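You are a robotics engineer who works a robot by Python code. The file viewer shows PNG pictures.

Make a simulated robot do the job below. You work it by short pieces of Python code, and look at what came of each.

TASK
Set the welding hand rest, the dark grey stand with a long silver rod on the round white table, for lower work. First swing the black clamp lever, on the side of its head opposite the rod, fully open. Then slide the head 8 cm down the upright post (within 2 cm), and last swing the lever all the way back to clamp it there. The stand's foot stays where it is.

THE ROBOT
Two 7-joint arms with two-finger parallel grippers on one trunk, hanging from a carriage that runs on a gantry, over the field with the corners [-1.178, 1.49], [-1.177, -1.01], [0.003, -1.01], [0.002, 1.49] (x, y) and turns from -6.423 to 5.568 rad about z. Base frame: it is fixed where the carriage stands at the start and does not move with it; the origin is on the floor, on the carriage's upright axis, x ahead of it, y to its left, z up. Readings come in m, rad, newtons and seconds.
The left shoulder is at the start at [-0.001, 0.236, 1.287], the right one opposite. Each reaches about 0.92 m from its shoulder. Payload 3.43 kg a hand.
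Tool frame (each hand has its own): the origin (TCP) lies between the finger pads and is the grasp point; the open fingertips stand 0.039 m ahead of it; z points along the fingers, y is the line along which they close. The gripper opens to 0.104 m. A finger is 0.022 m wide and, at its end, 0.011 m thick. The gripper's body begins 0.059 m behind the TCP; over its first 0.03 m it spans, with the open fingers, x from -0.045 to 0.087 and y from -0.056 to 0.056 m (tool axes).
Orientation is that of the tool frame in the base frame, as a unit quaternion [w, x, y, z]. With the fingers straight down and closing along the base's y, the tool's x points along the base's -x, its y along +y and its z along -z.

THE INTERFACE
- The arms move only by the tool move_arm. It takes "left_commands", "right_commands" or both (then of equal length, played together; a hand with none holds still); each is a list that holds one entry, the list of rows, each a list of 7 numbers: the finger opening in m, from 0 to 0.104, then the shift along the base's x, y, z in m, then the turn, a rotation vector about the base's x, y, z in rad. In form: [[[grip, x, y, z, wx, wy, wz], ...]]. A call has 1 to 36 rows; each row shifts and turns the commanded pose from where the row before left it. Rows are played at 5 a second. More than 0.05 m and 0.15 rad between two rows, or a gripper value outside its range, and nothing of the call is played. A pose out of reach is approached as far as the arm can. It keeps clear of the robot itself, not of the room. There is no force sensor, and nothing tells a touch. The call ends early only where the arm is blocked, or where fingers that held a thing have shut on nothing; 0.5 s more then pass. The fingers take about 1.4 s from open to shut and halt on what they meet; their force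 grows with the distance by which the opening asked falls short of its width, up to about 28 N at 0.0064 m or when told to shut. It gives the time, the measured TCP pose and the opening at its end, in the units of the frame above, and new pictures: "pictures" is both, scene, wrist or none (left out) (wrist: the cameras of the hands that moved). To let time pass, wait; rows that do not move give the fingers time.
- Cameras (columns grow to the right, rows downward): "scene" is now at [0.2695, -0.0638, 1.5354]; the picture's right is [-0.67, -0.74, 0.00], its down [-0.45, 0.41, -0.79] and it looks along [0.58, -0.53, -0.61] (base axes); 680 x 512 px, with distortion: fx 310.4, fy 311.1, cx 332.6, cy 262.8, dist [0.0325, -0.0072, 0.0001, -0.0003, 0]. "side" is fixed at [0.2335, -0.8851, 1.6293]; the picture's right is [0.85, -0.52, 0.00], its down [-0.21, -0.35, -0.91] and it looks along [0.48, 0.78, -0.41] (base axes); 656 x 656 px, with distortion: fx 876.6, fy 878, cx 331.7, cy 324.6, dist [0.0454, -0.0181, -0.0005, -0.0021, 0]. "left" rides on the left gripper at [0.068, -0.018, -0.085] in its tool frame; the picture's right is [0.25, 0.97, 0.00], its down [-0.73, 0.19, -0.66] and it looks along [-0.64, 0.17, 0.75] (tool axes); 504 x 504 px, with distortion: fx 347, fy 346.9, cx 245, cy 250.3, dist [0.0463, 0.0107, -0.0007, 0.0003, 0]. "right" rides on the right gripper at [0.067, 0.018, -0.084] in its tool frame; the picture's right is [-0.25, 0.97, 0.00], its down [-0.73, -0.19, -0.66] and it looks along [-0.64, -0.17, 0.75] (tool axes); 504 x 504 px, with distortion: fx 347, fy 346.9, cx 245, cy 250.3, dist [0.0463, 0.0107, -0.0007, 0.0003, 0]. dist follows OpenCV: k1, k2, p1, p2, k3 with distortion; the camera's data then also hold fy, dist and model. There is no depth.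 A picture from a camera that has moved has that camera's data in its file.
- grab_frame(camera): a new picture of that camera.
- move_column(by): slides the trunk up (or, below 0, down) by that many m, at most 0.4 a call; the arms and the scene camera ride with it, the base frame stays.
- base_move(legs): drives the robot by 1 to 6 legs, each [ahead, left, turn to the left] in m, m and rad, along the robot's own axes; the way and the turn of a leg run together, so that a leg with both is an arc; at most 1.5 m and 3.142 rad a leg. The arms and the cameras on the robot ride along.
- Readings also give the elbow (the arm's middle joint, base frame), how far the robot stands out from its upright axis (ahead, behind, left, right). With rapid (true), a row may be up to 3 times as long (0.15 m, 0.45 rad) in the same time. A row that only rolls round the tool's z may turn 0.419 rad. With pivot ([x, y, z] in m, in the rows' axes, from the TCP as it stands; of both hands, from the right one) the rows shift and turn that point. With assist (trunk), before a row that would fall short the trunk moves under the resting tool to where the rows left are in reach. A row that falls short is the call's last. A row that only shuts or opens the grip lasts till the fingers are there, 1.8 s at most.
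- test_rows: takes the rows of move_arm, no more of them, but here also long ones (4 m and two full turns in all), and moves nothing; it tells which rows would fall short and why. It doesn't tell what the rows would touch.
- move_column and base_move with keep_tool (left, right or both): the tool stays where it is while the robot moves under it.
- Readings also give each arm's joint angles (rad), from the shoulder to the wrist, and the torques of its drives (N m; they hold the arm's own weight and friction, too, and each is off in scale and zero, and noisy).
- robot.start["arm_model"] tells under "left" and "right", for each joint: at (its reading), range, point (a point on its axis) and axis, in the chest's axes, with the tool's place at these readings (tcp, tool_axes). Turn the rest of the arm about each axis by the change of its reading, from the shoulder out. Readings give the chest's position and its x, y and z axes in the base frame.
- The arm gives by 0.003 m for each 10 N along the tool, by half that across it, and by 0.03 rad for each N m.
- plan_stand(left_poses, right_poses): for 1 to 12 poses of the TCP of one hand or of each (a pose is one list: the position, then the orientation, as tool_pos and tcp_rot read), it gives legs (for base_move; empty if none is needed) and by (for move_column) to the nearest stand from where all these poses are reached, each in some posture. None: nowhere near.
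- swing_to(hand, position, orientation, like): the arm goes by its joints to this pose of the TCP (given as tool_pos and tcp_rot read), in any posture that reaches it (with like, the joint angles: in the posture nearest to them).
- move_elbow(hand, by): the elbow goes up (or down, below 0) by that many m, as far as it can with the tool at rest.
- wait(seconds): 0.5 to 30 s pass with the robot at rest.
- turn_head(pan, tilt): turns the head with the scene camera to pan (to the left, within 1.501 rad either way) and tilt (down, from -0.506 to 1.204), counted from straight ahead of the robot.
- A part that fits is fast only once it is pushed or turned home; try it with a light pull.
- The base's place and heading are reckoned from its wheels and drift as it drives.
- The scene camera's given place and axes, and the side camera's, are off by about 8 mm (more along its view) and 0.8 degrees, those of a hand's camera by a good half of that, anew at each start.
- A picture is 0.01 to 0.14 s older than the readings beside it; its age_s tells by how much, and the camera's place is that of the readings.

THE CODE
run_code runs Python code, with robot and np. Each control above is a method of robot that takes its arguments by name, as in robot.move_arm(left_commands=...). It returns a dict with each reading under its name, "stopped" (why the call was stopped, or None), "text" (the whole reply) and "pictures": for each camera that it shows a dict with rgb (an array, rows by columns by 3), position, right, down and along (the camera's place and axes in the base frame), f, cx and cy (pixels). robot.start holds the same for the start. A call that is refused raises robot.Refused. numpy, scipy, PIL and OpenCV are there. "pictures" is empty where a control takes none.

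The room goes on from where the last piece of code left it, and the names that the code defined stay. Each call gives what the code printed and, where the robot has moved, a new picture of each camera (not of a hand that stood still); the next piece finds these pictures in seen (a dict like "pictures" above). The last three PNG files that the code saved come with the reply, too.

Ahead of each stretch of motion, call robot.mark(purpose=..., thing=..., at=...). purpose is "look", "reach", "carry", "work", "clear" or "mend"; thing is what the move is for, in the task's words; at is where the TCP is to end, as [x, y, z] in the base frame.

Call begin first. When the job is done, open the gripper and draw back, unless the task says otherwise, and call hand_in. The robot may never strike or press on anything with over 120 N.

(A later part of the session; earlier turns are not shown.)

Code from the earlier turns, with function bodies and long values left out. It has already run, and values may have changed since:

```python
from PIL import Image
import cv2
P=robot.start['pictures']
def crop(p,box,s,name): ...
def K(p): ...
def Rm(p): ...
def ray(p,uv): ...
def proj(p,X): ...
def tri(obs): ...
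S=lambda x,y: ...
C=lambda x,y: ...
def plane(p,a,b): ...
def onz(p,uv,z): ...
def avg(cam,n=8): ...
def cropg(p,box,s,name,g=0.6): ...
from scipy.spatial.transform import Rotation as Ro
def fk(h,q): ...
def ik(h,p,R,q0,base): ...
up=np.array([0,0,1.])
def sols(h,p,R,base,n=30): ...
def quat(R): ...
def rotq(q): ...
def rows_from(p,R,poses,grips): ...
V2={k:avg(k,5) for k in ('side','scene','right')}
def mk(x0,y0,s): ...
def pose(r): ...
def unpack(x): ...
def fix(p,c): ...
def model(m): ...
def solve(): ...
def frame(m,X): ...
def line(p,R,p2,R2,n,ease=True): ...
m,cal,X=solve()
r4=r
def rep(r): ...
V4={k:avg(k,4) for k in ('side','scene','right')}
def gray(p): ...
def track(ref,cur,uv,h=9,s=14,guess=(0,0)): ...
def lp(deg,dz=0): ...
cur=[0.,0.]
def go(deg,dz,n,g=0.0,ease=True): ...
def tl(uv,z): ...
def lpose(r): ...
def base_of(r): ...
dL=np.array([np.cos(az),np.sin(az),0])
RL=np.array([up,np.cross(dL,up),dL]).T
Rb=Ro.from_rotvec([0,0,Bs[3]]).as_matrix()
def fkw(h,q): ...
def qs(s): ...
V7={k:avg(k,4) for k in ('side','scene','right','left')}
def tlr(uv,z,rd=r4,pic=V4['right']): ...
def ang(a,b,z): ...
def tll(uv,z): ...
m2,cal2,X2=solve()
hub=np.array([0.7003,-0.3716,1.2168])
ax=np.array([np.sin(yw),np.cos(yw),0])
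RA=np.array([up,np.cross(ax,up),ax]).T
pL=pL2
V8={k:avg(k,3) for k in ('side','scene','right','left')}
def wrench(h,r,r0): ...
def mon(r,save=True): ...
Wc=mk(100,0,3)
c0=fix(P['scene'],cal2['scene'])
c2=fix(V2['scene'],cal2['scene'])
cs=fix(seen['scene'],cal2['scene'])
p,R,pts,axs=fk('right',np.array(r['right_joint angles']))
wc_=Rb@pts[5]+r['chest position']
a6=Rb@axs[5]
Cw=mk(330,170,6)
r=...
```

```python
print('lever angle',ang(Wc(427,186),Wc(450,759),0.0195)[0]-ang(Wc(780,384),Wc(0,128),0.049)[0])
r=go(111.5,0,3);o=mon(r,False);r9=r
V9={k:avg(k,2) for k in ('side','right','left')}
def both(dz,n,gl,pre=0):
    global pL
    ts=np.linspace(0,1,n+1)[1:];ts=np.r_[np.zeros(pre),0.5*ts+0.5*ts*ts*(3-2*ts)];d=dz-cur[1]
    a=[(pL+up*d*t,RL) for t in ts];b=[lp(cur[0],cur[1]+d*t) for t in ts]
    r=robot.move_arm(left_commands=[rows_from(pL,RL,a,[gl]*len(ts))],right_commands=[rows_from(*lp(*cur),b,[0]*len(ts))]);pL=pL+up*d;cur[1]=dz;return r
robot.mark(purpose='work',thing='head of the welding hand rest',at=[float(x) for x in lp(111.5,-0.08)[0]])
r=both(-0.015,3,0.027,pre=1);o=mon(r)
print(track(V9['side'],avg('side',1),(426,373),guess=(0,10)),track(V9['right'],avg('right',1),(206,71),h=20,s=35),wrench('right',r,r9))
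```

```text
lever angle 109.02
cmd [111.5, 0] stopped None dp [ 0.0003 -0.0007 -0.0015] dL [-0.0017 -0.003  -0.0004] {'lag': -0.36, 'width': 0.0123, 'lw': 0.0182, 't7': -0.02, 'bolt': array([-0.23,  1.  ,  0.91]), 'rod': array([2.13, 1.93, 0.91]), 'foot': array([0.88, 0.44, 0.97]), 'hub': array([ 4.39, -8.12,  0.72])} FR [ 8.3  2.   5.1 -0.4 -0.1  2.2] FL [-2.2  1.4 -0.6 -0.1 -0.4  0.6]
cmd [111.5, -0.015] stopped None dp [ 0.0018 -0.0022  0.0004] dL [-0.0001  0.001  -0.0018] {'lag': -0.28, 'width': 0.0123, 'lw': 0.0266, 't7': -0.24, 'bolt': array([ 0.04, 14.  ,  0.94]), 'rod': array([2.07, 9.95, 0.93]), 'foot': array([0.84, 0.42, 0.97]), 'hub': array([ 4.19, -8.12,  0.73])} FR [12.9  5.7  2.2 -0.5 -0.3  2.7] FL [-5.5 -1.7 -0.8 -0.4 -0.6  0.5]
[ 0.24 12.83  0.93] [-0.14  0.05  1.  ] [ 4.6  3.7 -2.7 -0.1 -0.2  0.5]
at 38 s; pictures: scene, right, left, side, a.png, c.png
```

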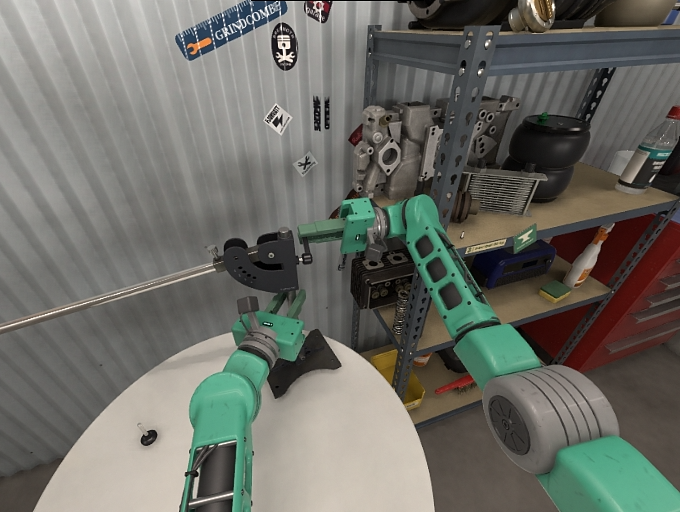

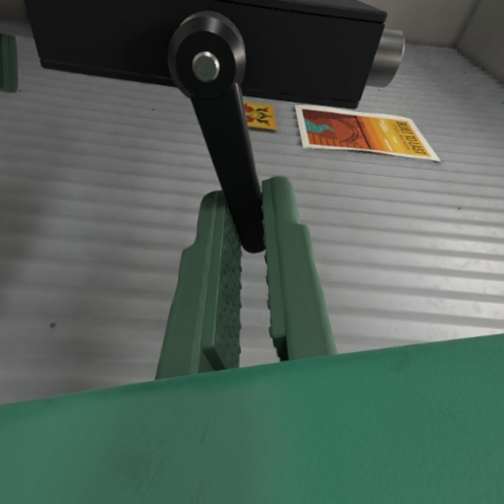

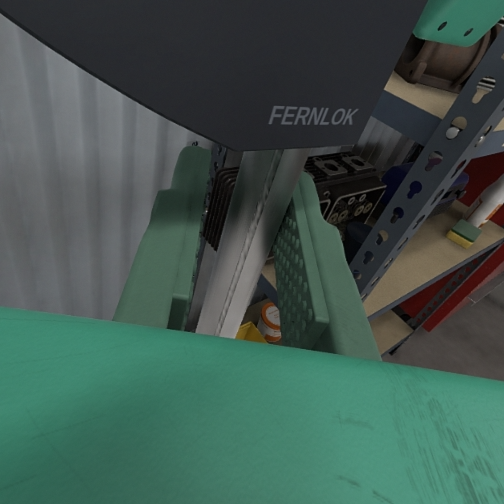

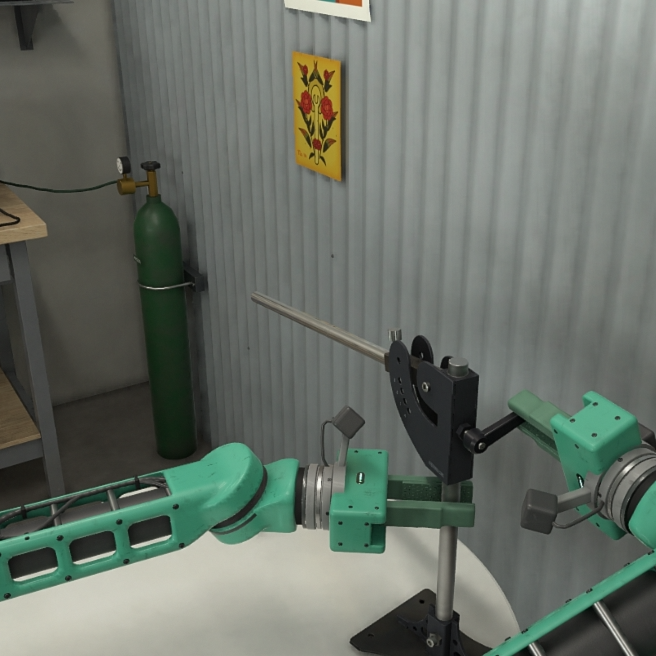

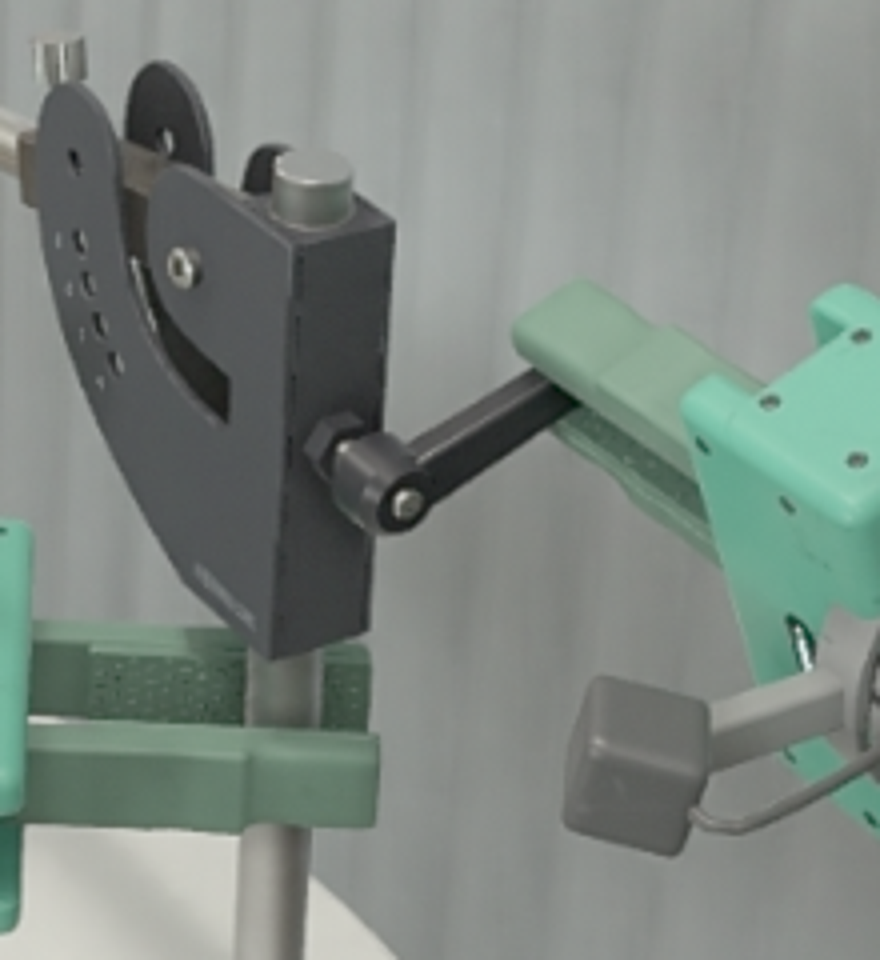

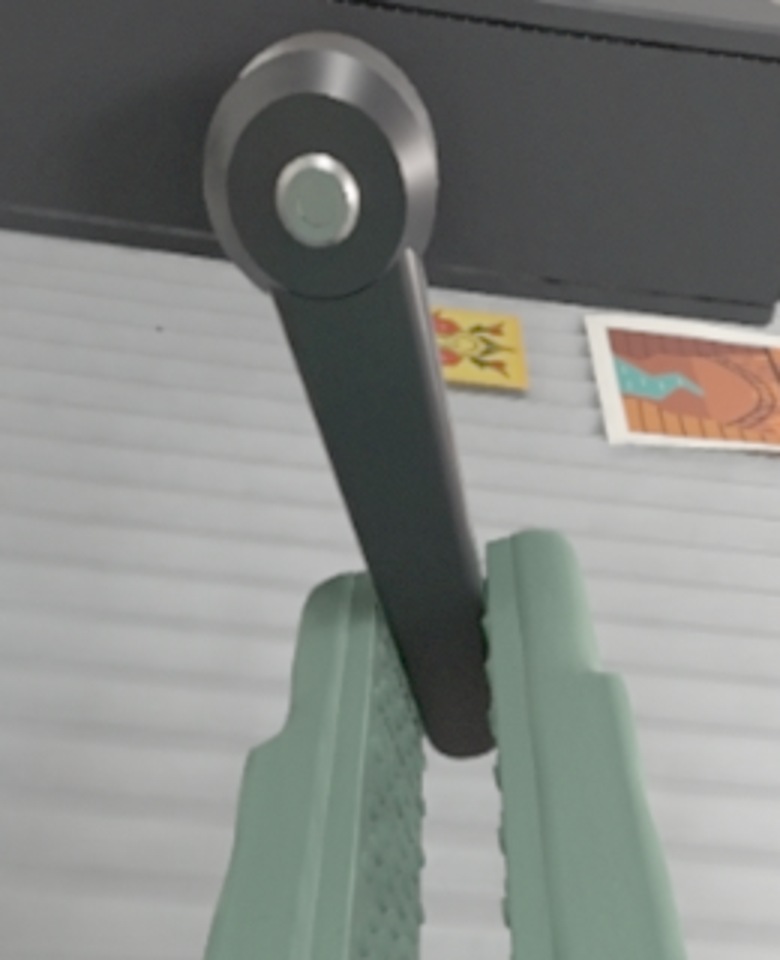

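```python
print('lever angle',ang(Wc(317,195),Wc(462,757),0.0195),ang(Wc(770,324),Wc(0,226),0.049)[0])
r=both(-0.0805,9,0.027);r10=r;print(r['text'])
V10={k:avg(k,3) for k in ('side','right','left')}
cS=fix(V10['side'],cal2['side'])
def drop(pic,ref=V8['side']):
    out=[]
    for k in ('bolt','h2'):
        uv=np.round(proj(cS,X2[k])[0]).astype(int);g=proj(cS,X2[k]-0.08*up)[0]-proj(cS,X2[k])[0]
        t=track(ref,pic,tuple(uv),guess=tuple(np.round(g).astype(int)));out.append((k,t,np.round(g,1),round(0.08*t[1]/g[1],4)))
    return out
print(drop(V10['side']),track(V8['side'],V10['side'],(358,640)))
cropg(V10['side'],(360,330,600,640),4,'a.png');cropg(V10['right'],(100,0,360,320),3,'c.png',0.5)
```

```text
lever angle (-2.99, array([0.0549, 0.0001, 0.0195]), array([-0.0121, -0.0034,  0.0195])) -111.48
time: 40.4
left_tool_pos: [0.7028, -0.3365, 1.0468]
left_tcp_rot: [0.22, 0.672, -0.219, 0.672]
left_gripper_width: 0.0266
left_joint angles: [-0.567, 0.674, 0.372, 0.449, 1.859, -0.55, 1.543]
left_joint torques: [0.17, 24.55, 15.98, 15.61, 0.41, -0.17, 0.05]
left_elbow: [0.1605, -0.1486, 1.1129]
right_tool_pos: [0.7493, -0.3967, 1.1567]
right_tcp_rot: [0.159, -0.108, 0.699, 0.689]
right_gripper_width: 0.0123
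right_joint angles: [0.51, 0.698, 0.499, 0.515, 2.217, -1.958, 0.4]
right_joint torques: [-4.79, 32.03, 18.06, 6.94, 1.76, 0.11, -0.12]
right_elbow: [0.358, -0.5691, 1.1387]
left joints allow a turn about the tool's z of: [4.712, -1.745]
right joints allow a turn about the tool's z of: [2.618, -3.491]
trunk travel left (down, up): [-0.301, 0.339]
robot x, y, heading: [-0.0035, -0.3196, 0.405]
stands out: [0.687, 0.1, 0.333, 0.611]
chest position: [-0.0019, -0.3243, 1.2884]
chest axes: [[0.92, 0.392, 0.0], [-0.392, 0.92, -0.0005], [-0.0002, 0.0004, 1.0]]
head pan, tilt: [-0.738, 0.66]
[('bolt', array([-2.24, 72.73,  0.51]), array([-3.5, 73.1]), np.float64(0.0796)), ('h2', array([-0.79, 67.63,  0.74]), array([-2.5, 68.8]), np.float64(0.0787))] [0.35 0.71 0.97]
at 40 s; pictures: scene, right, left, side, a.png, c.png
```

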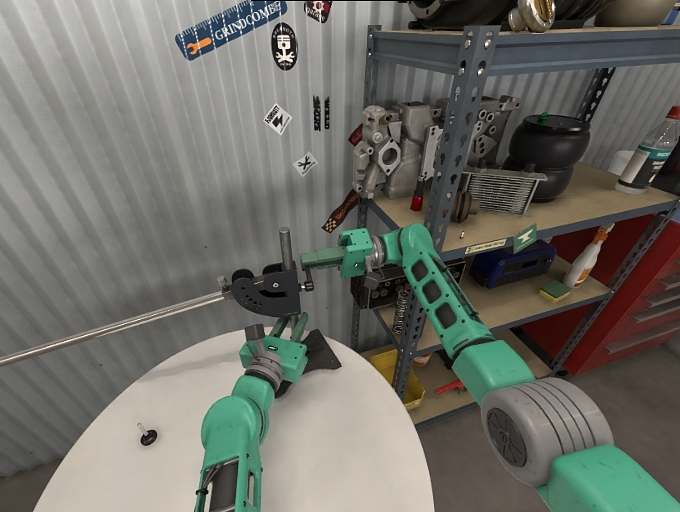

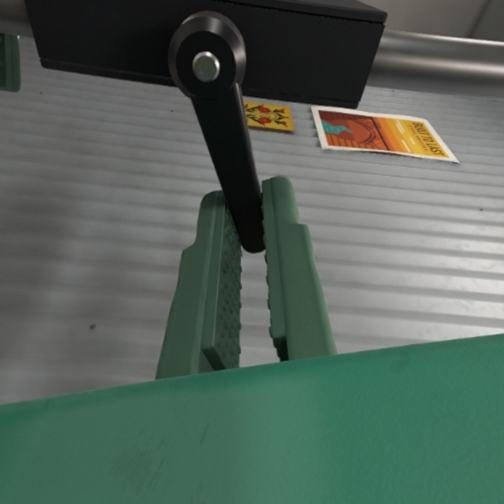

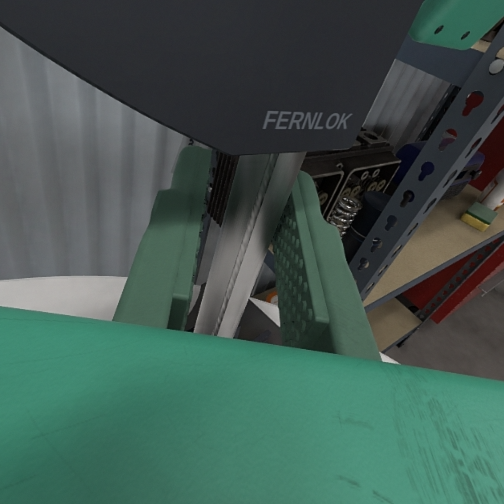

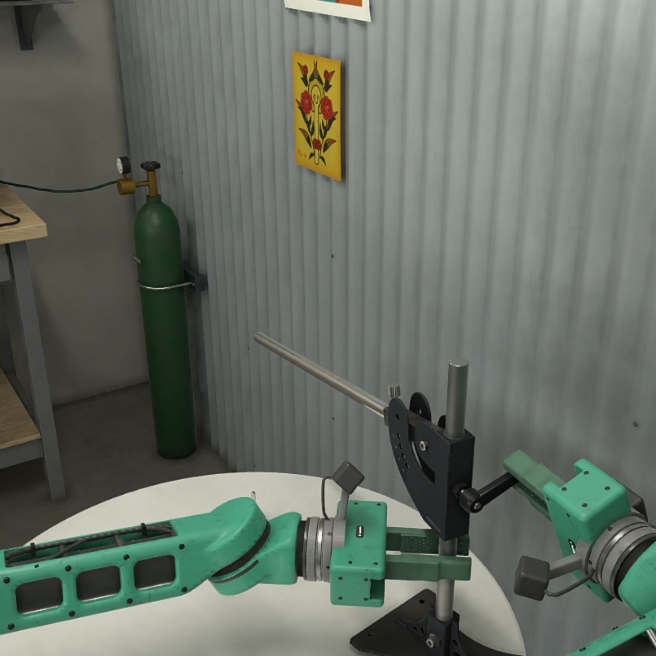

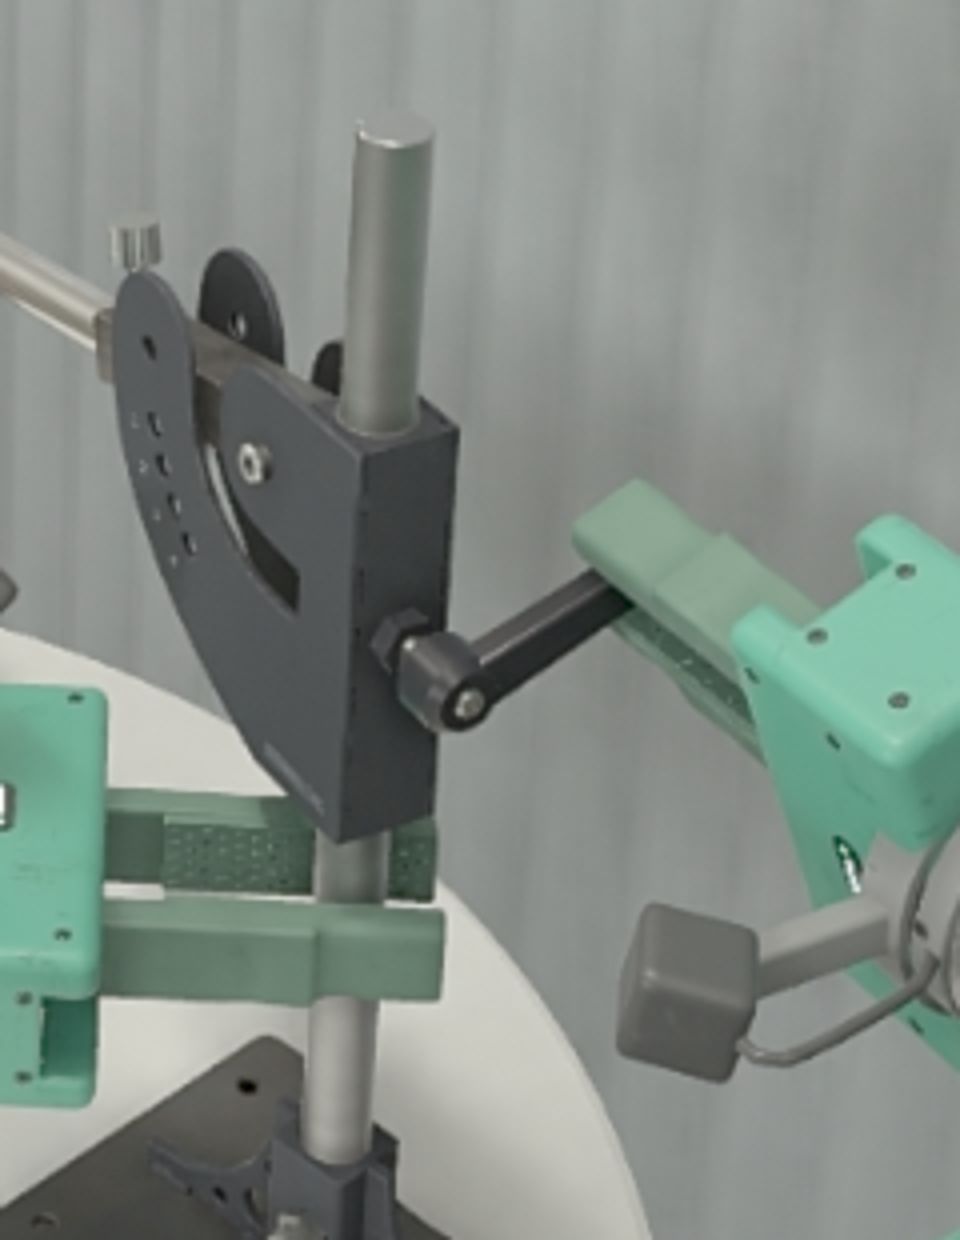

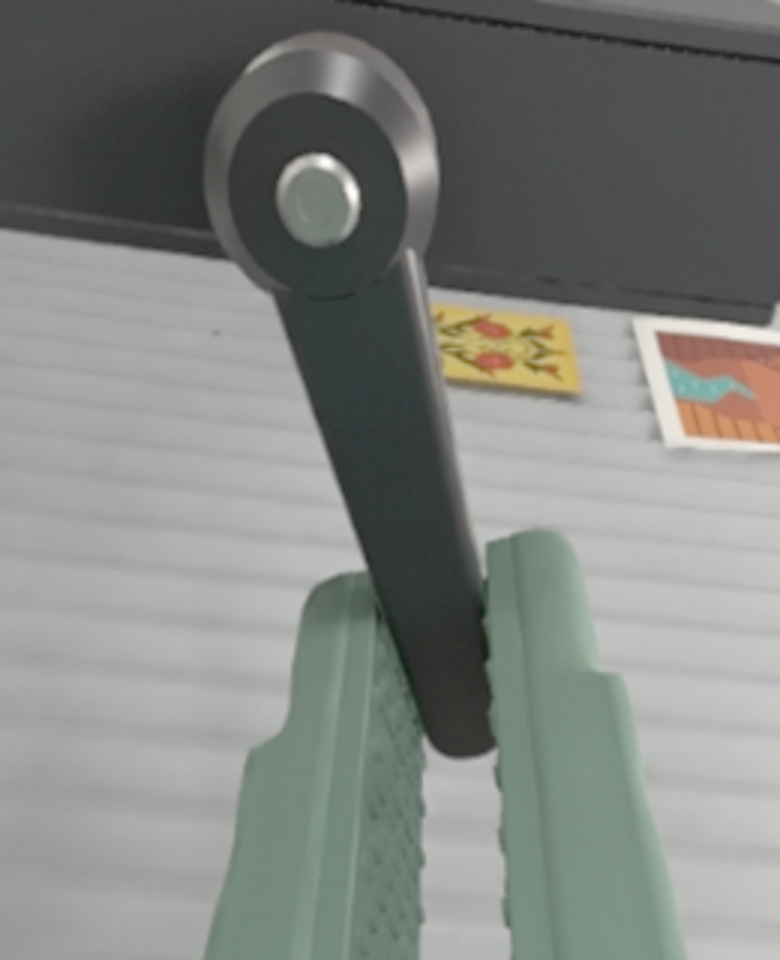

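```python
robot.mark(purpose='work',thing='black clamp lever',at=[float(x) for x in lp(0,cur[1])[0]])
old=lp(*cur);n=16;ts=np.linspace(0,1,n+1)[1:];ts=0.5*ts+0.5*ts*ts*(3-2*ts);b=[old]
for t in ts:
    pg=hub-0.019*ax-(0.053+0.0012*min(1,2*t))*up;b.append(lp(111.5+(3-111.5)*t,cur[1]))
r=robot.move_arm(left_commands=[[[0,0,0,0,0,0,0]]*(n+1)],right_commands=[rows_from(*old,b,[0]*(n+1))]);cur[0]=3
def mon2(r):
    p,R=pose(r);pc,Rc=lp(*cur);w=Ro.from_matrix(R@Rc.T).as_rotvec();s=avg('side',3);wc=avg('right',3)
    print(cur,r['stopped'],'dp',p-pc,'dL',lpose(r)[0]-pL,'lag',np.degrees(w@ax),r['right_gripper_width'],r['left_gripper_width'],r['right_joint torques'],r['robot x, y, heading'])
    print(drop(s),'foot',track(V8['side'],s,(358,640)),'rod',track(V10['side'],s,(262,338),s=30),'post top',track(V10['side'],s,(458,364)))
    cropg(s,(360,330,600,640),4,'a.png');cropg(wc,(100,0,360,320),3,'c.png',0.5)
mon2(r)
```

```text
[3, -0.0805] None dp [ 0.0001 -0.0014 -0.0016] dL [-0.0032 -0.0027 -0.0001] lag -1.5259425934101236 0.0131 0.018 [-3.22, 27.37, 18.59, 7.03, 2.21, -0.04, 0.72] [-0.0035, -0.3196, 0.405]
[('bolt', array([-4.36, 75.67,  0.43]), array([-3.5, 73.1]), np.float64(0.0828)), ('h2', array([-1.32, 70.59,  0.66]), array([-2.5, 68.8]), np.float64(0.0821))] foot [-0.85 -0.34  0.98] rod [3.04 0.97 0.91] post top [-1.97 -0.08  0.97]
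at 45 s; pictures: scene, right, left, side, a.png, c.png
```

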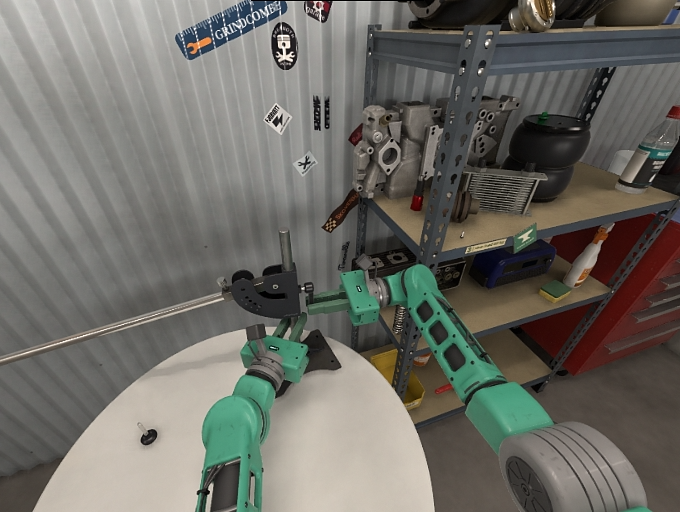

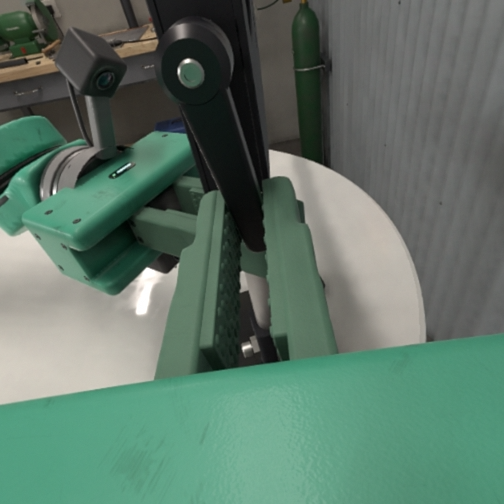

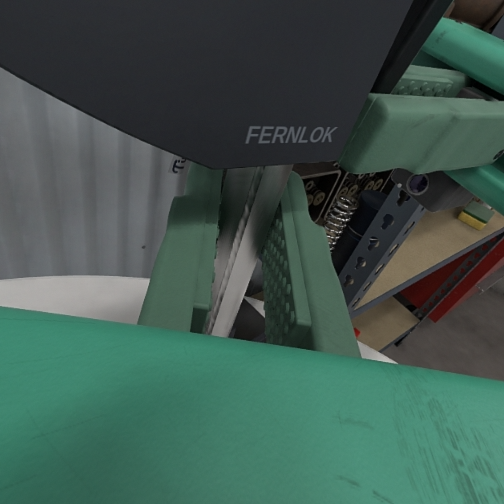

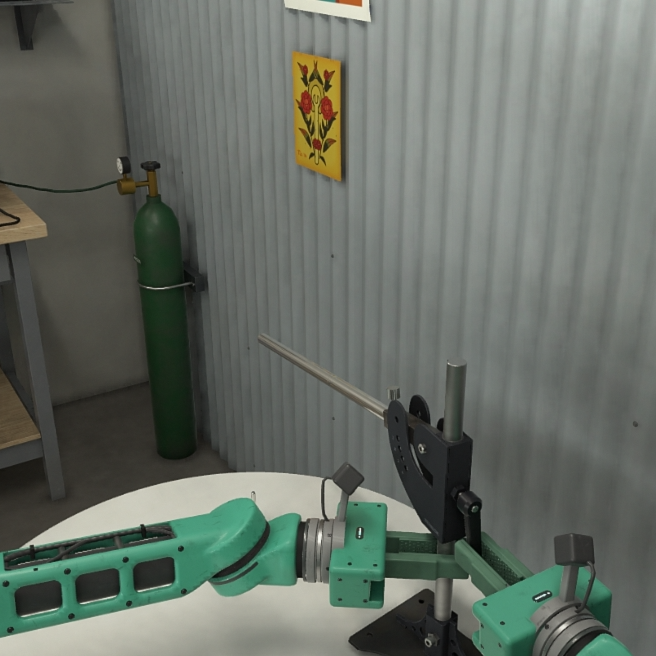

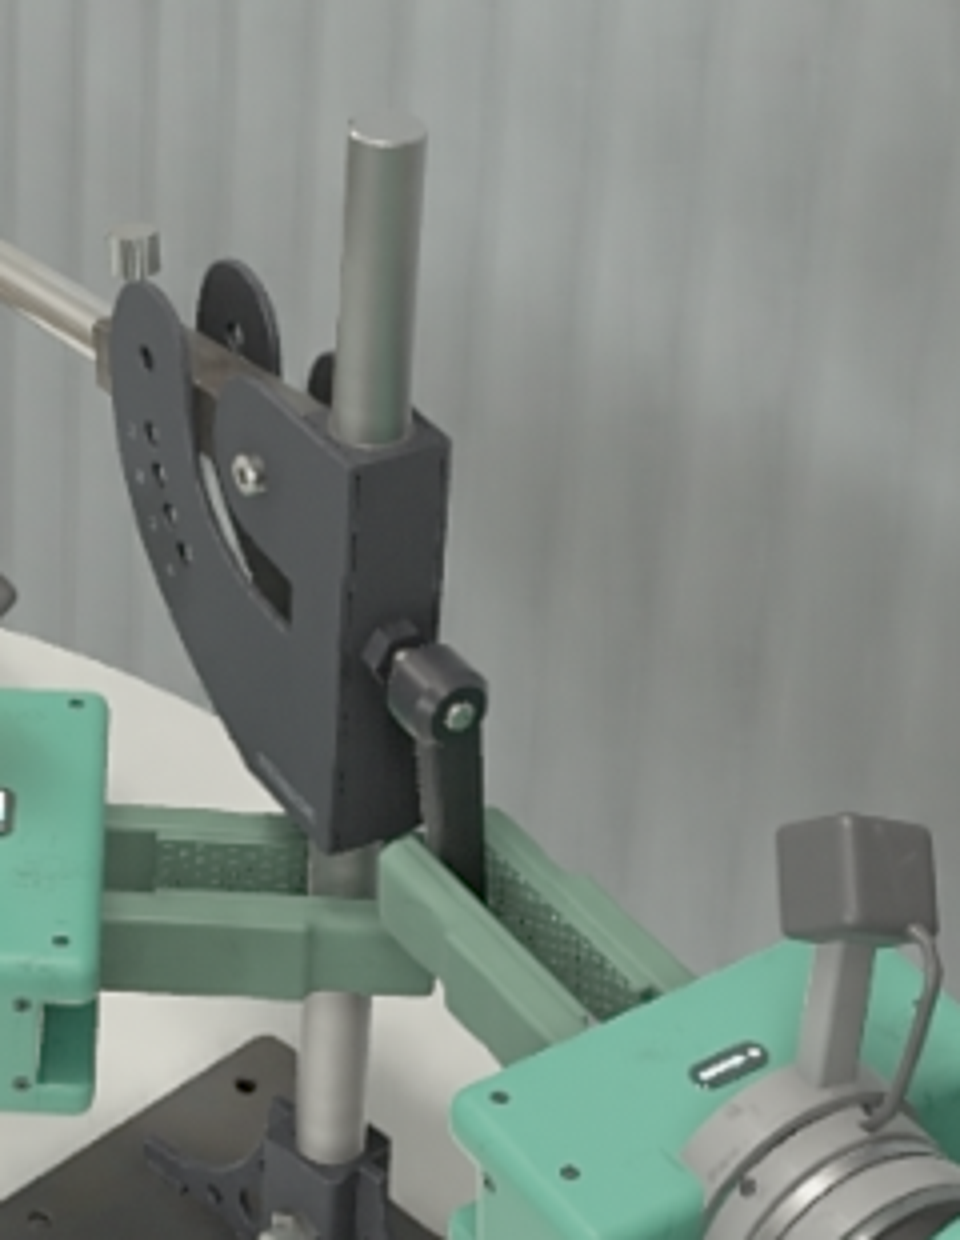

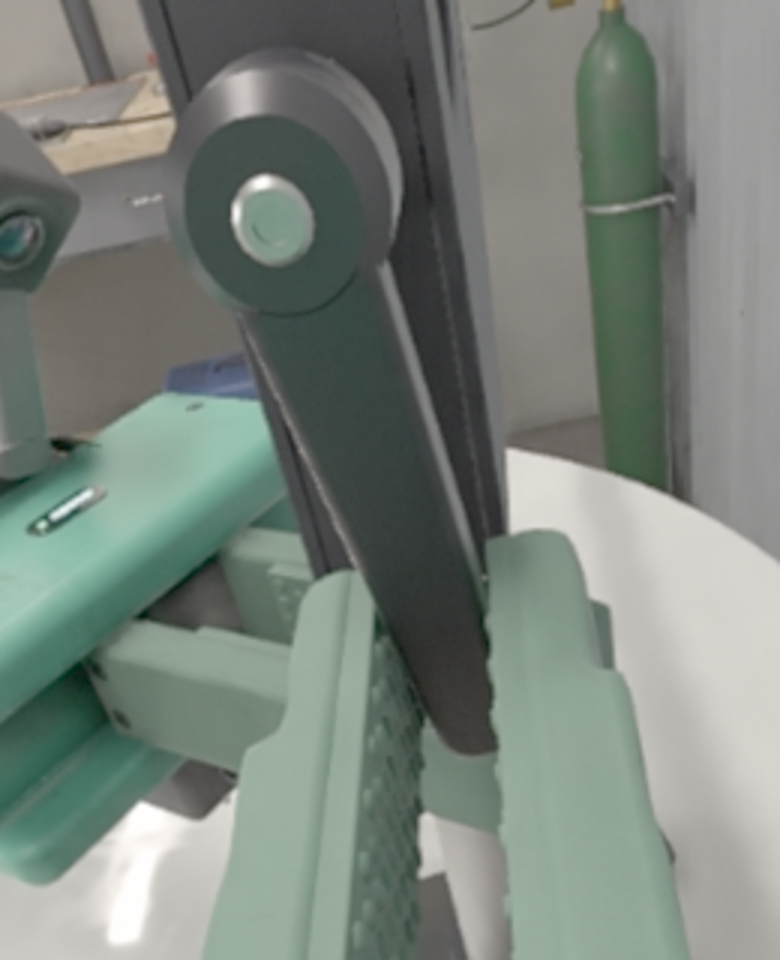

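```python
print('lever angle',ang(Wc(273,215),Wc(474,756),0.0195)[0]-ang(Wc(139,0),Wc(313,575),0.049)[0])
r=go(-7,cur[1],4);mon2(r)
```

```text
lever angle 6.619999999999999
[-7, -0.0805] None dp [ 0.0011 -0.0009 -0.0017] dL [-0.0047 -0.0029 -0.0005] lag -1.4979226054860073 0.0139 0.018 [-3.61, 25.23, 19.18, 7.62, 2.48, -0.61, 0.7] [-0.0035, -0.3196, 0.405]
[('bolt', array([-5.76, 75.4 ,  0.44]), array([-3.5, 73.1]), np.float64(0.0825)), ('h2', array([-1.83, 69.82,  0.69]), array([-2.5, 68.8]), np.float64(0.0812))] foot [-1.61 -1.04  0.98] rod [23.89 11.04  0.87] post top [-3.29  0.17  0.98]
at 46 s; pictures: scene, right, side, a.png, c.png
```

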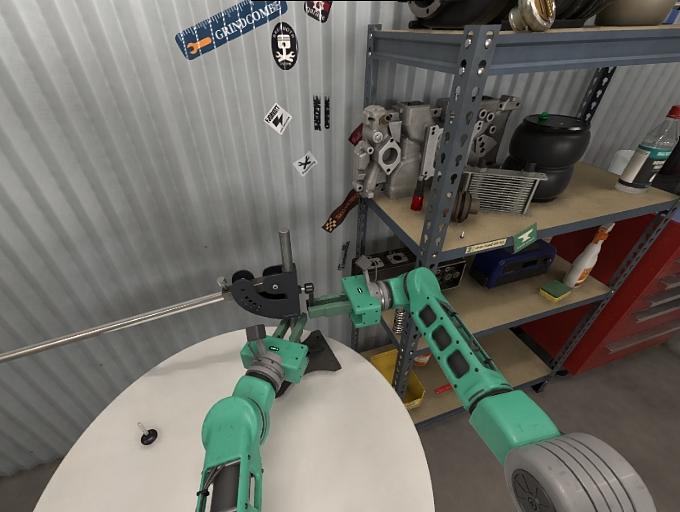

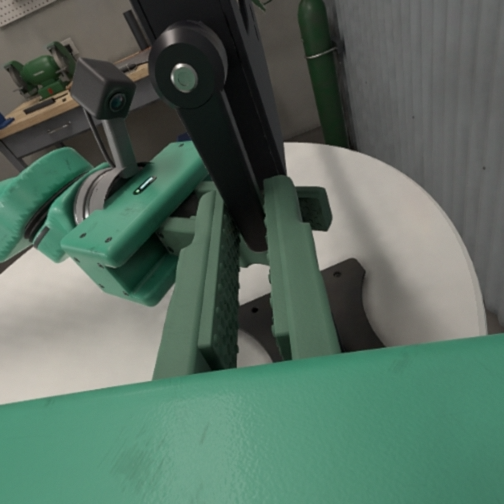

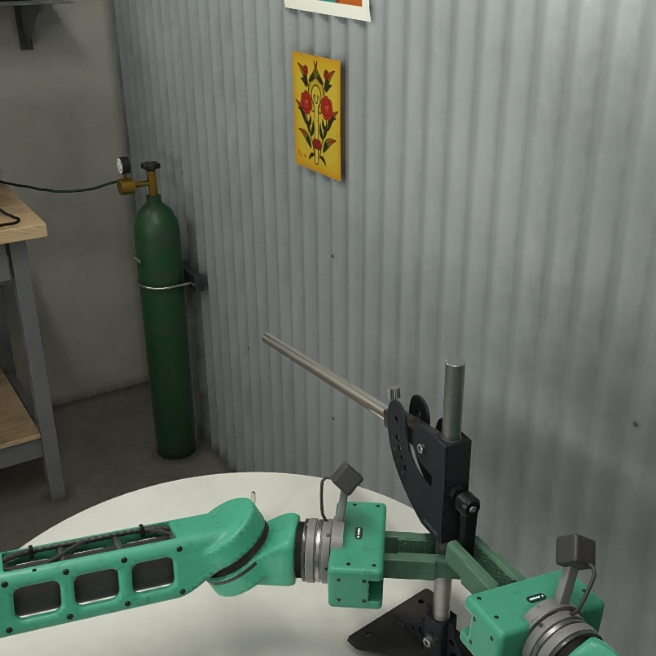

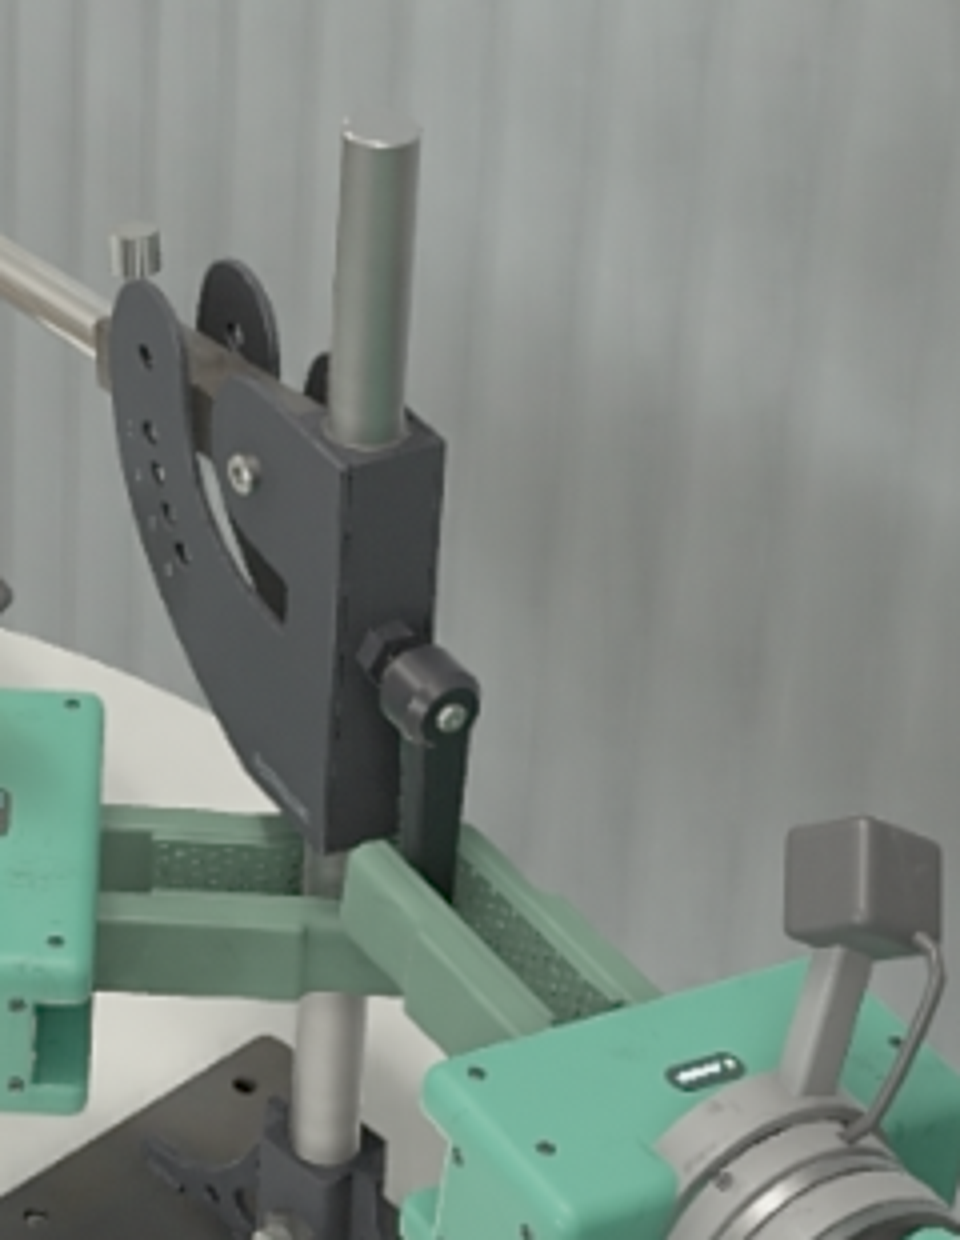

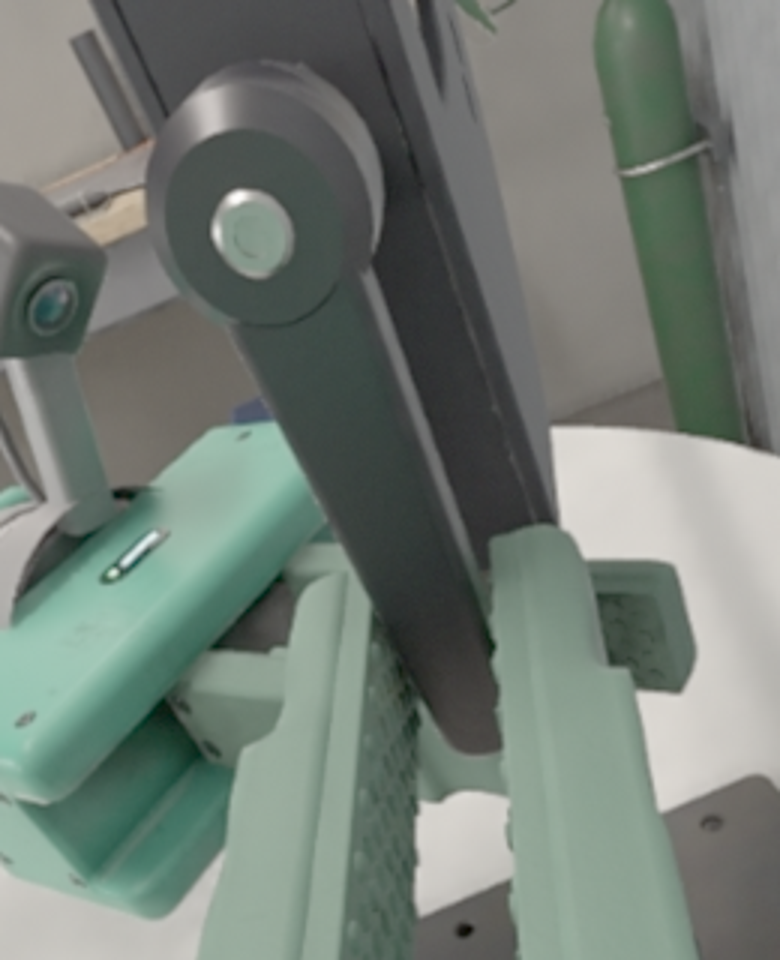

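```python
from scipy.ndimage import map_coordinates
V11={k:avg(k,6) for k in ('side','right','left')}
print('L',ang(Wc(228,328),Wc(420,708),0.021)[0],'R',ang(Wc(373,268),Wc(490,590),0.021)[0],'c',ang(Wc(254,227),Wc(478,754),0.0195)[0],'seam',ang(Wc(409,160),Wc(537,520),0.049)[0],'left',ang(Wc(92,0),Wc(152,145),0.049)[0])
def rect(pic,z,name):
    p,R=pose(r4);cam=fix(V4['right'],cal['right'])
    xs=np.arange(0.075,-0.02,-0.0001);ys=np.arange(-0.03,0.02,0.0001);Y,Xx=np.meshgrid(ys,xs)
    uv=proj(cam,p+np.c_[Xx.ravel(),Y.ravel(),np.full(Y.size,z)]@R.T).reshape(*Y.shape,2).astype(np.float32)
    return (cv2.remap(np.asarray(pic['rgb'],np.float32),uv[...,0],uv[...,1],cv2.INTER_CUBIC).clip(0,160)/160)**0.6*255
Image.fromarray(np.hstack([rect(V7['right'],0.021,''),rect(V11['right'],0.021,'')]).astype(np.uint8)).save('a.png')
cropg(V11['side'],(430,470,500,570),10,'b.png',0.5);cropg(V7['side'],(436,395,506,495),10,'c.png',0.5)
```

```text
L 6.2 R 4.31 c 4.28 seam 6.41 left 1.27
at 46 s; pictures: a.png, b.png, c.png
```

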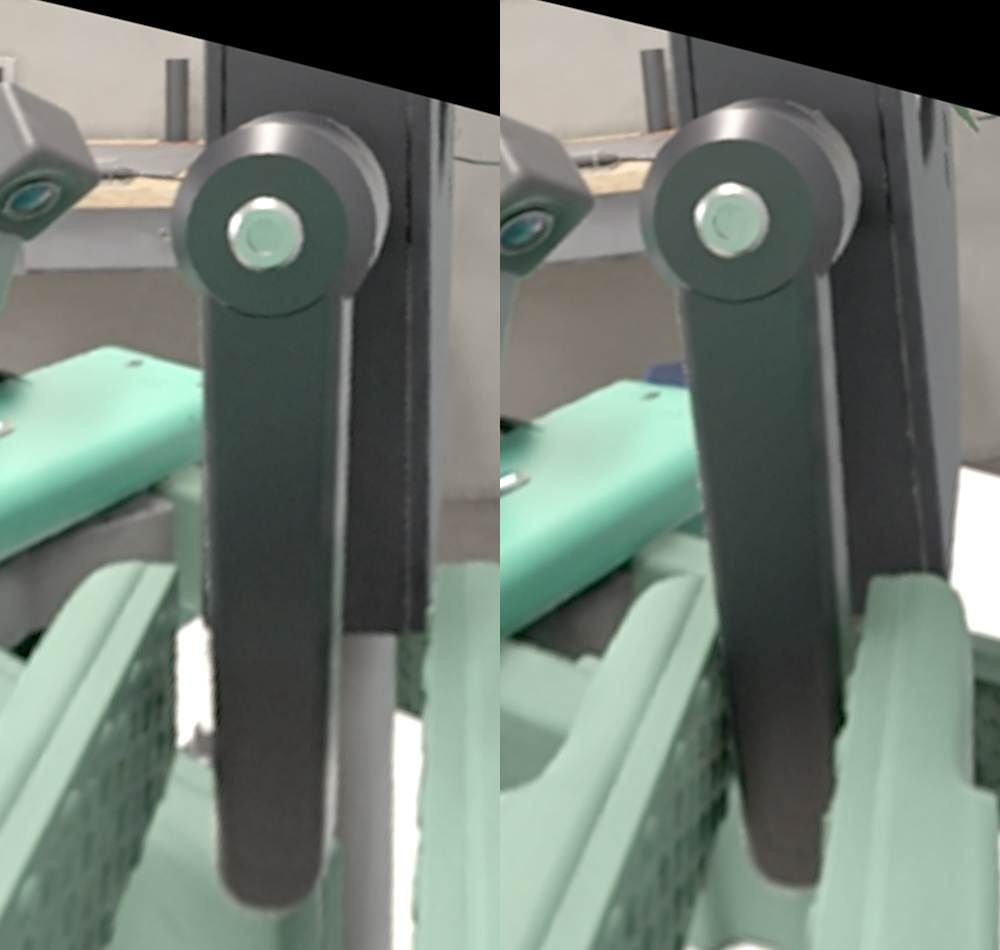

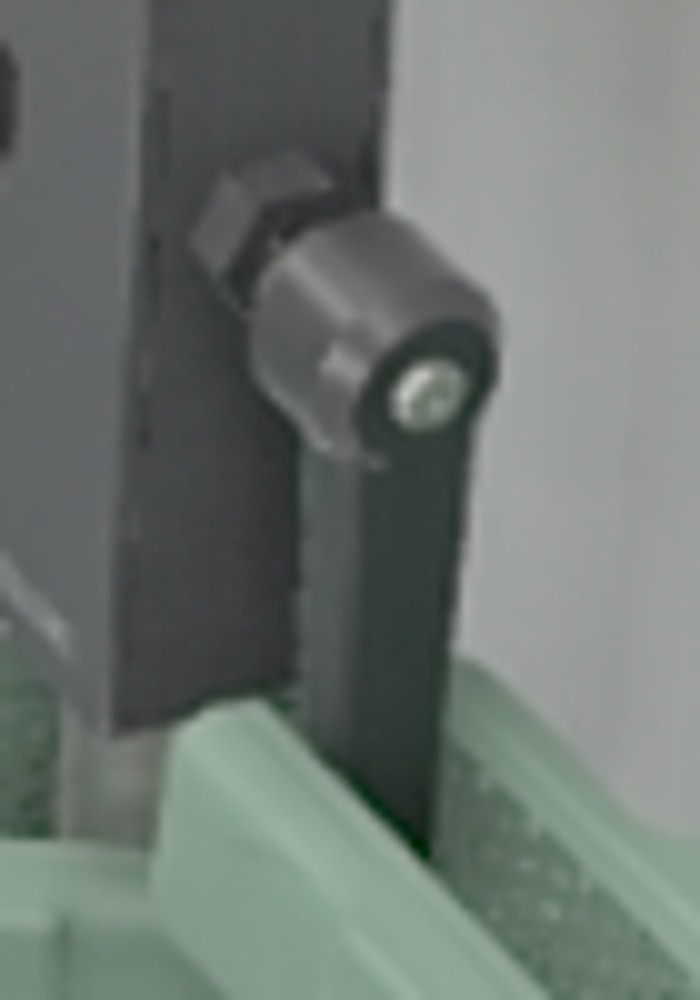

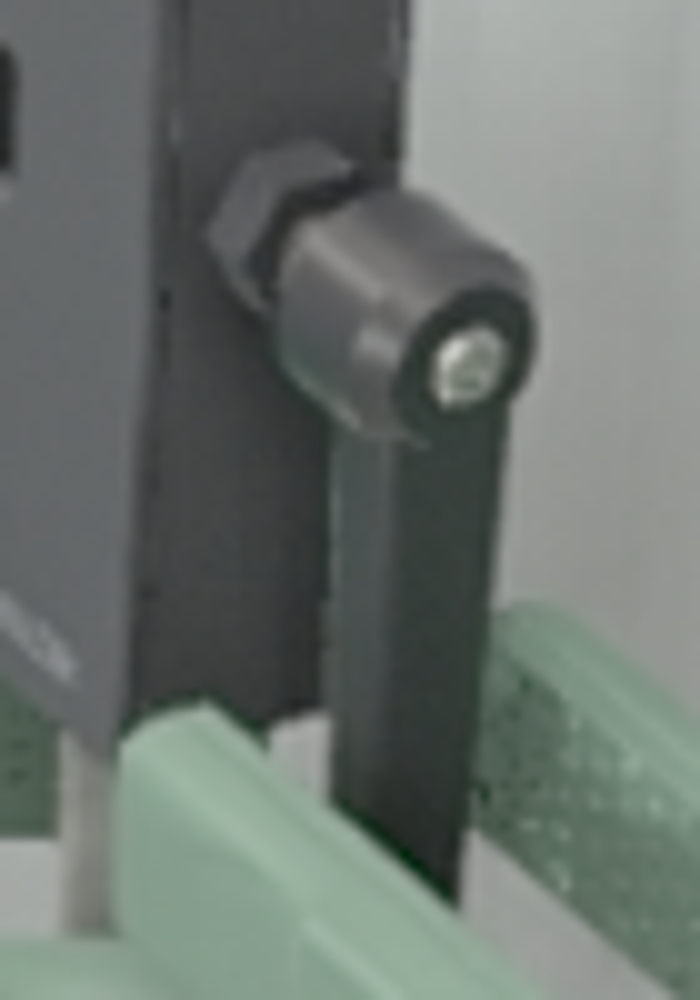

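```python
dz=cur[1];p0,R0=lp(-2,dz)
endR=p0-0.05*ax+np.array([-0.10,0,0.02])
robot.mark(purpose='clear',thing='welding hand rest',at=[float(x) for x in endR])
b=[lp(-4.5,dz),(p0,R0),(p0,R0)];a=[(pL,RL)]*3
n=10
for t in np.linspace(0,1,n+1)[1:]:
    s=0.3*t+0.7*t*t*(3-2*t)
    c1=p0-0.05*ax;c2=p0-0.05*ax+np.array([-0.015,0,0.005])
    b.append(((1-s)**3*p0+3*(1-s)**2*s*c1+3*(1-s)*s*s*c2+s**3*endR,R0));a.append((pL-0.15*s*dL+0.01*s*s*up,RL))
print([np.round(RA.T@(x[0]-p0),3) for x in b[3:8]])
rl=rows_from(pL,RL,a,[0,0]+[0.045]*(n+1));rr=rows_from(*lp(*cur),b,[0,0]+[0.045]*(n+1))
t=robot.test_rows(left_commands=[rl],right_commands=[rr])['text'];print(t);assert 'every row' in t
r=robot.move_arm(left_commands=[rl],right_commands=[rr]);print(r['text'])
V12={k:avg(k,4) for k in ('side','scene')}
cropg(V12['side'],(330,330,570,656),4,'a.png');cropg(V12['scene'],(200,210,360,410),5,'b.png')
print(drop(V12['side'],V2['side']),'foot',[track(V2['scene'],V12['scene'],uv,h=5,s=6) for uv in ((258,353),(275,396),(338,364),(314,330),(149,437))],track(V2['side'],V12['side'],(358,640)))
```

```text
[array([ 0.   , -0.   , -0.007]), array([ 0.   , -0.001, -0.017]), array([ 0.001, -0.003, -0.028]), array([ 0.002, -0.009, -0.038]), array([ 0.004, -0.018, -0.045])]
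every row is in reach
time: 50.0
left_tool_pos: [0.5813, -0.2482, 1.0581]
left_tcp_rot: [0.218, 0.673, -0.219, 0.672]
left_gripper_width: 0.0445
left_joint angles: [-0.435, -0.124, 0.951, 0.864, 1.58, -0.707, 1.963]
left_joint torques: [-0.05, 15.54, 16.05, 16.66, 0.48, 0.16, 0.08]
left_elbow: [0.0304, -0.1108, 1.0523]
right_tool_pos: [0.5918, -0.4393, 1.1009]
right_tcp_rot: [-0.488, 0.526, 0.473, 0.511]
right_gripper_width: 0.0453
right_joint angles: [0.634, -0.246, 1.307, 0.642, 2.328, -2.136, 2.475]
right_joint torques: [-0.92, 19.46, 17.3, 6.64, 1.49, 0.44, 0.11]
right_elbow: [0.2083, -0.5682, 1.0887]
left joints allow a turn about the tool's z of: [5.236, -1.396]
right joints allow a turn about the tool's z of: [0.524, -5.585]
trunk travel left (down, up): [-0.301, 0.339]
robot x, y, heading: [-0.0034, -0.3196, 0.405]
stands out: [0.609, 0.12, 0.33, 0.59]
chest position: [-0.002, -0.3247, 1.2902]
chest axes: [[0.9199, 0.3921, 0.0], [-0.3921, 0.9199, 0.0], [0.0, 0.0, 1.0]]
head pan, tilt: [-0.738, 0.66]
[('bolt', array([-5.19, 76.29,  0.48]), array([-3.5, 73.1]), np.float64(0.0835)), ('h2', array([-0.91, 70.81,  0.59]), array([-2.5, 68.8]), np.float64(0.0824))] foot [array([1.77, 0.72, 0.97]), array([ 2.93, -0.09,  0.76]), array([1.16, 4.04, 0.98]), array([2.48, 2.57, 0.93]), array([-4.78,  6.  ,  0.65])] [-1.31 -0.34  0.98]
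at 50 s; pictures: scene, right, left, side, a.png, b.png
```

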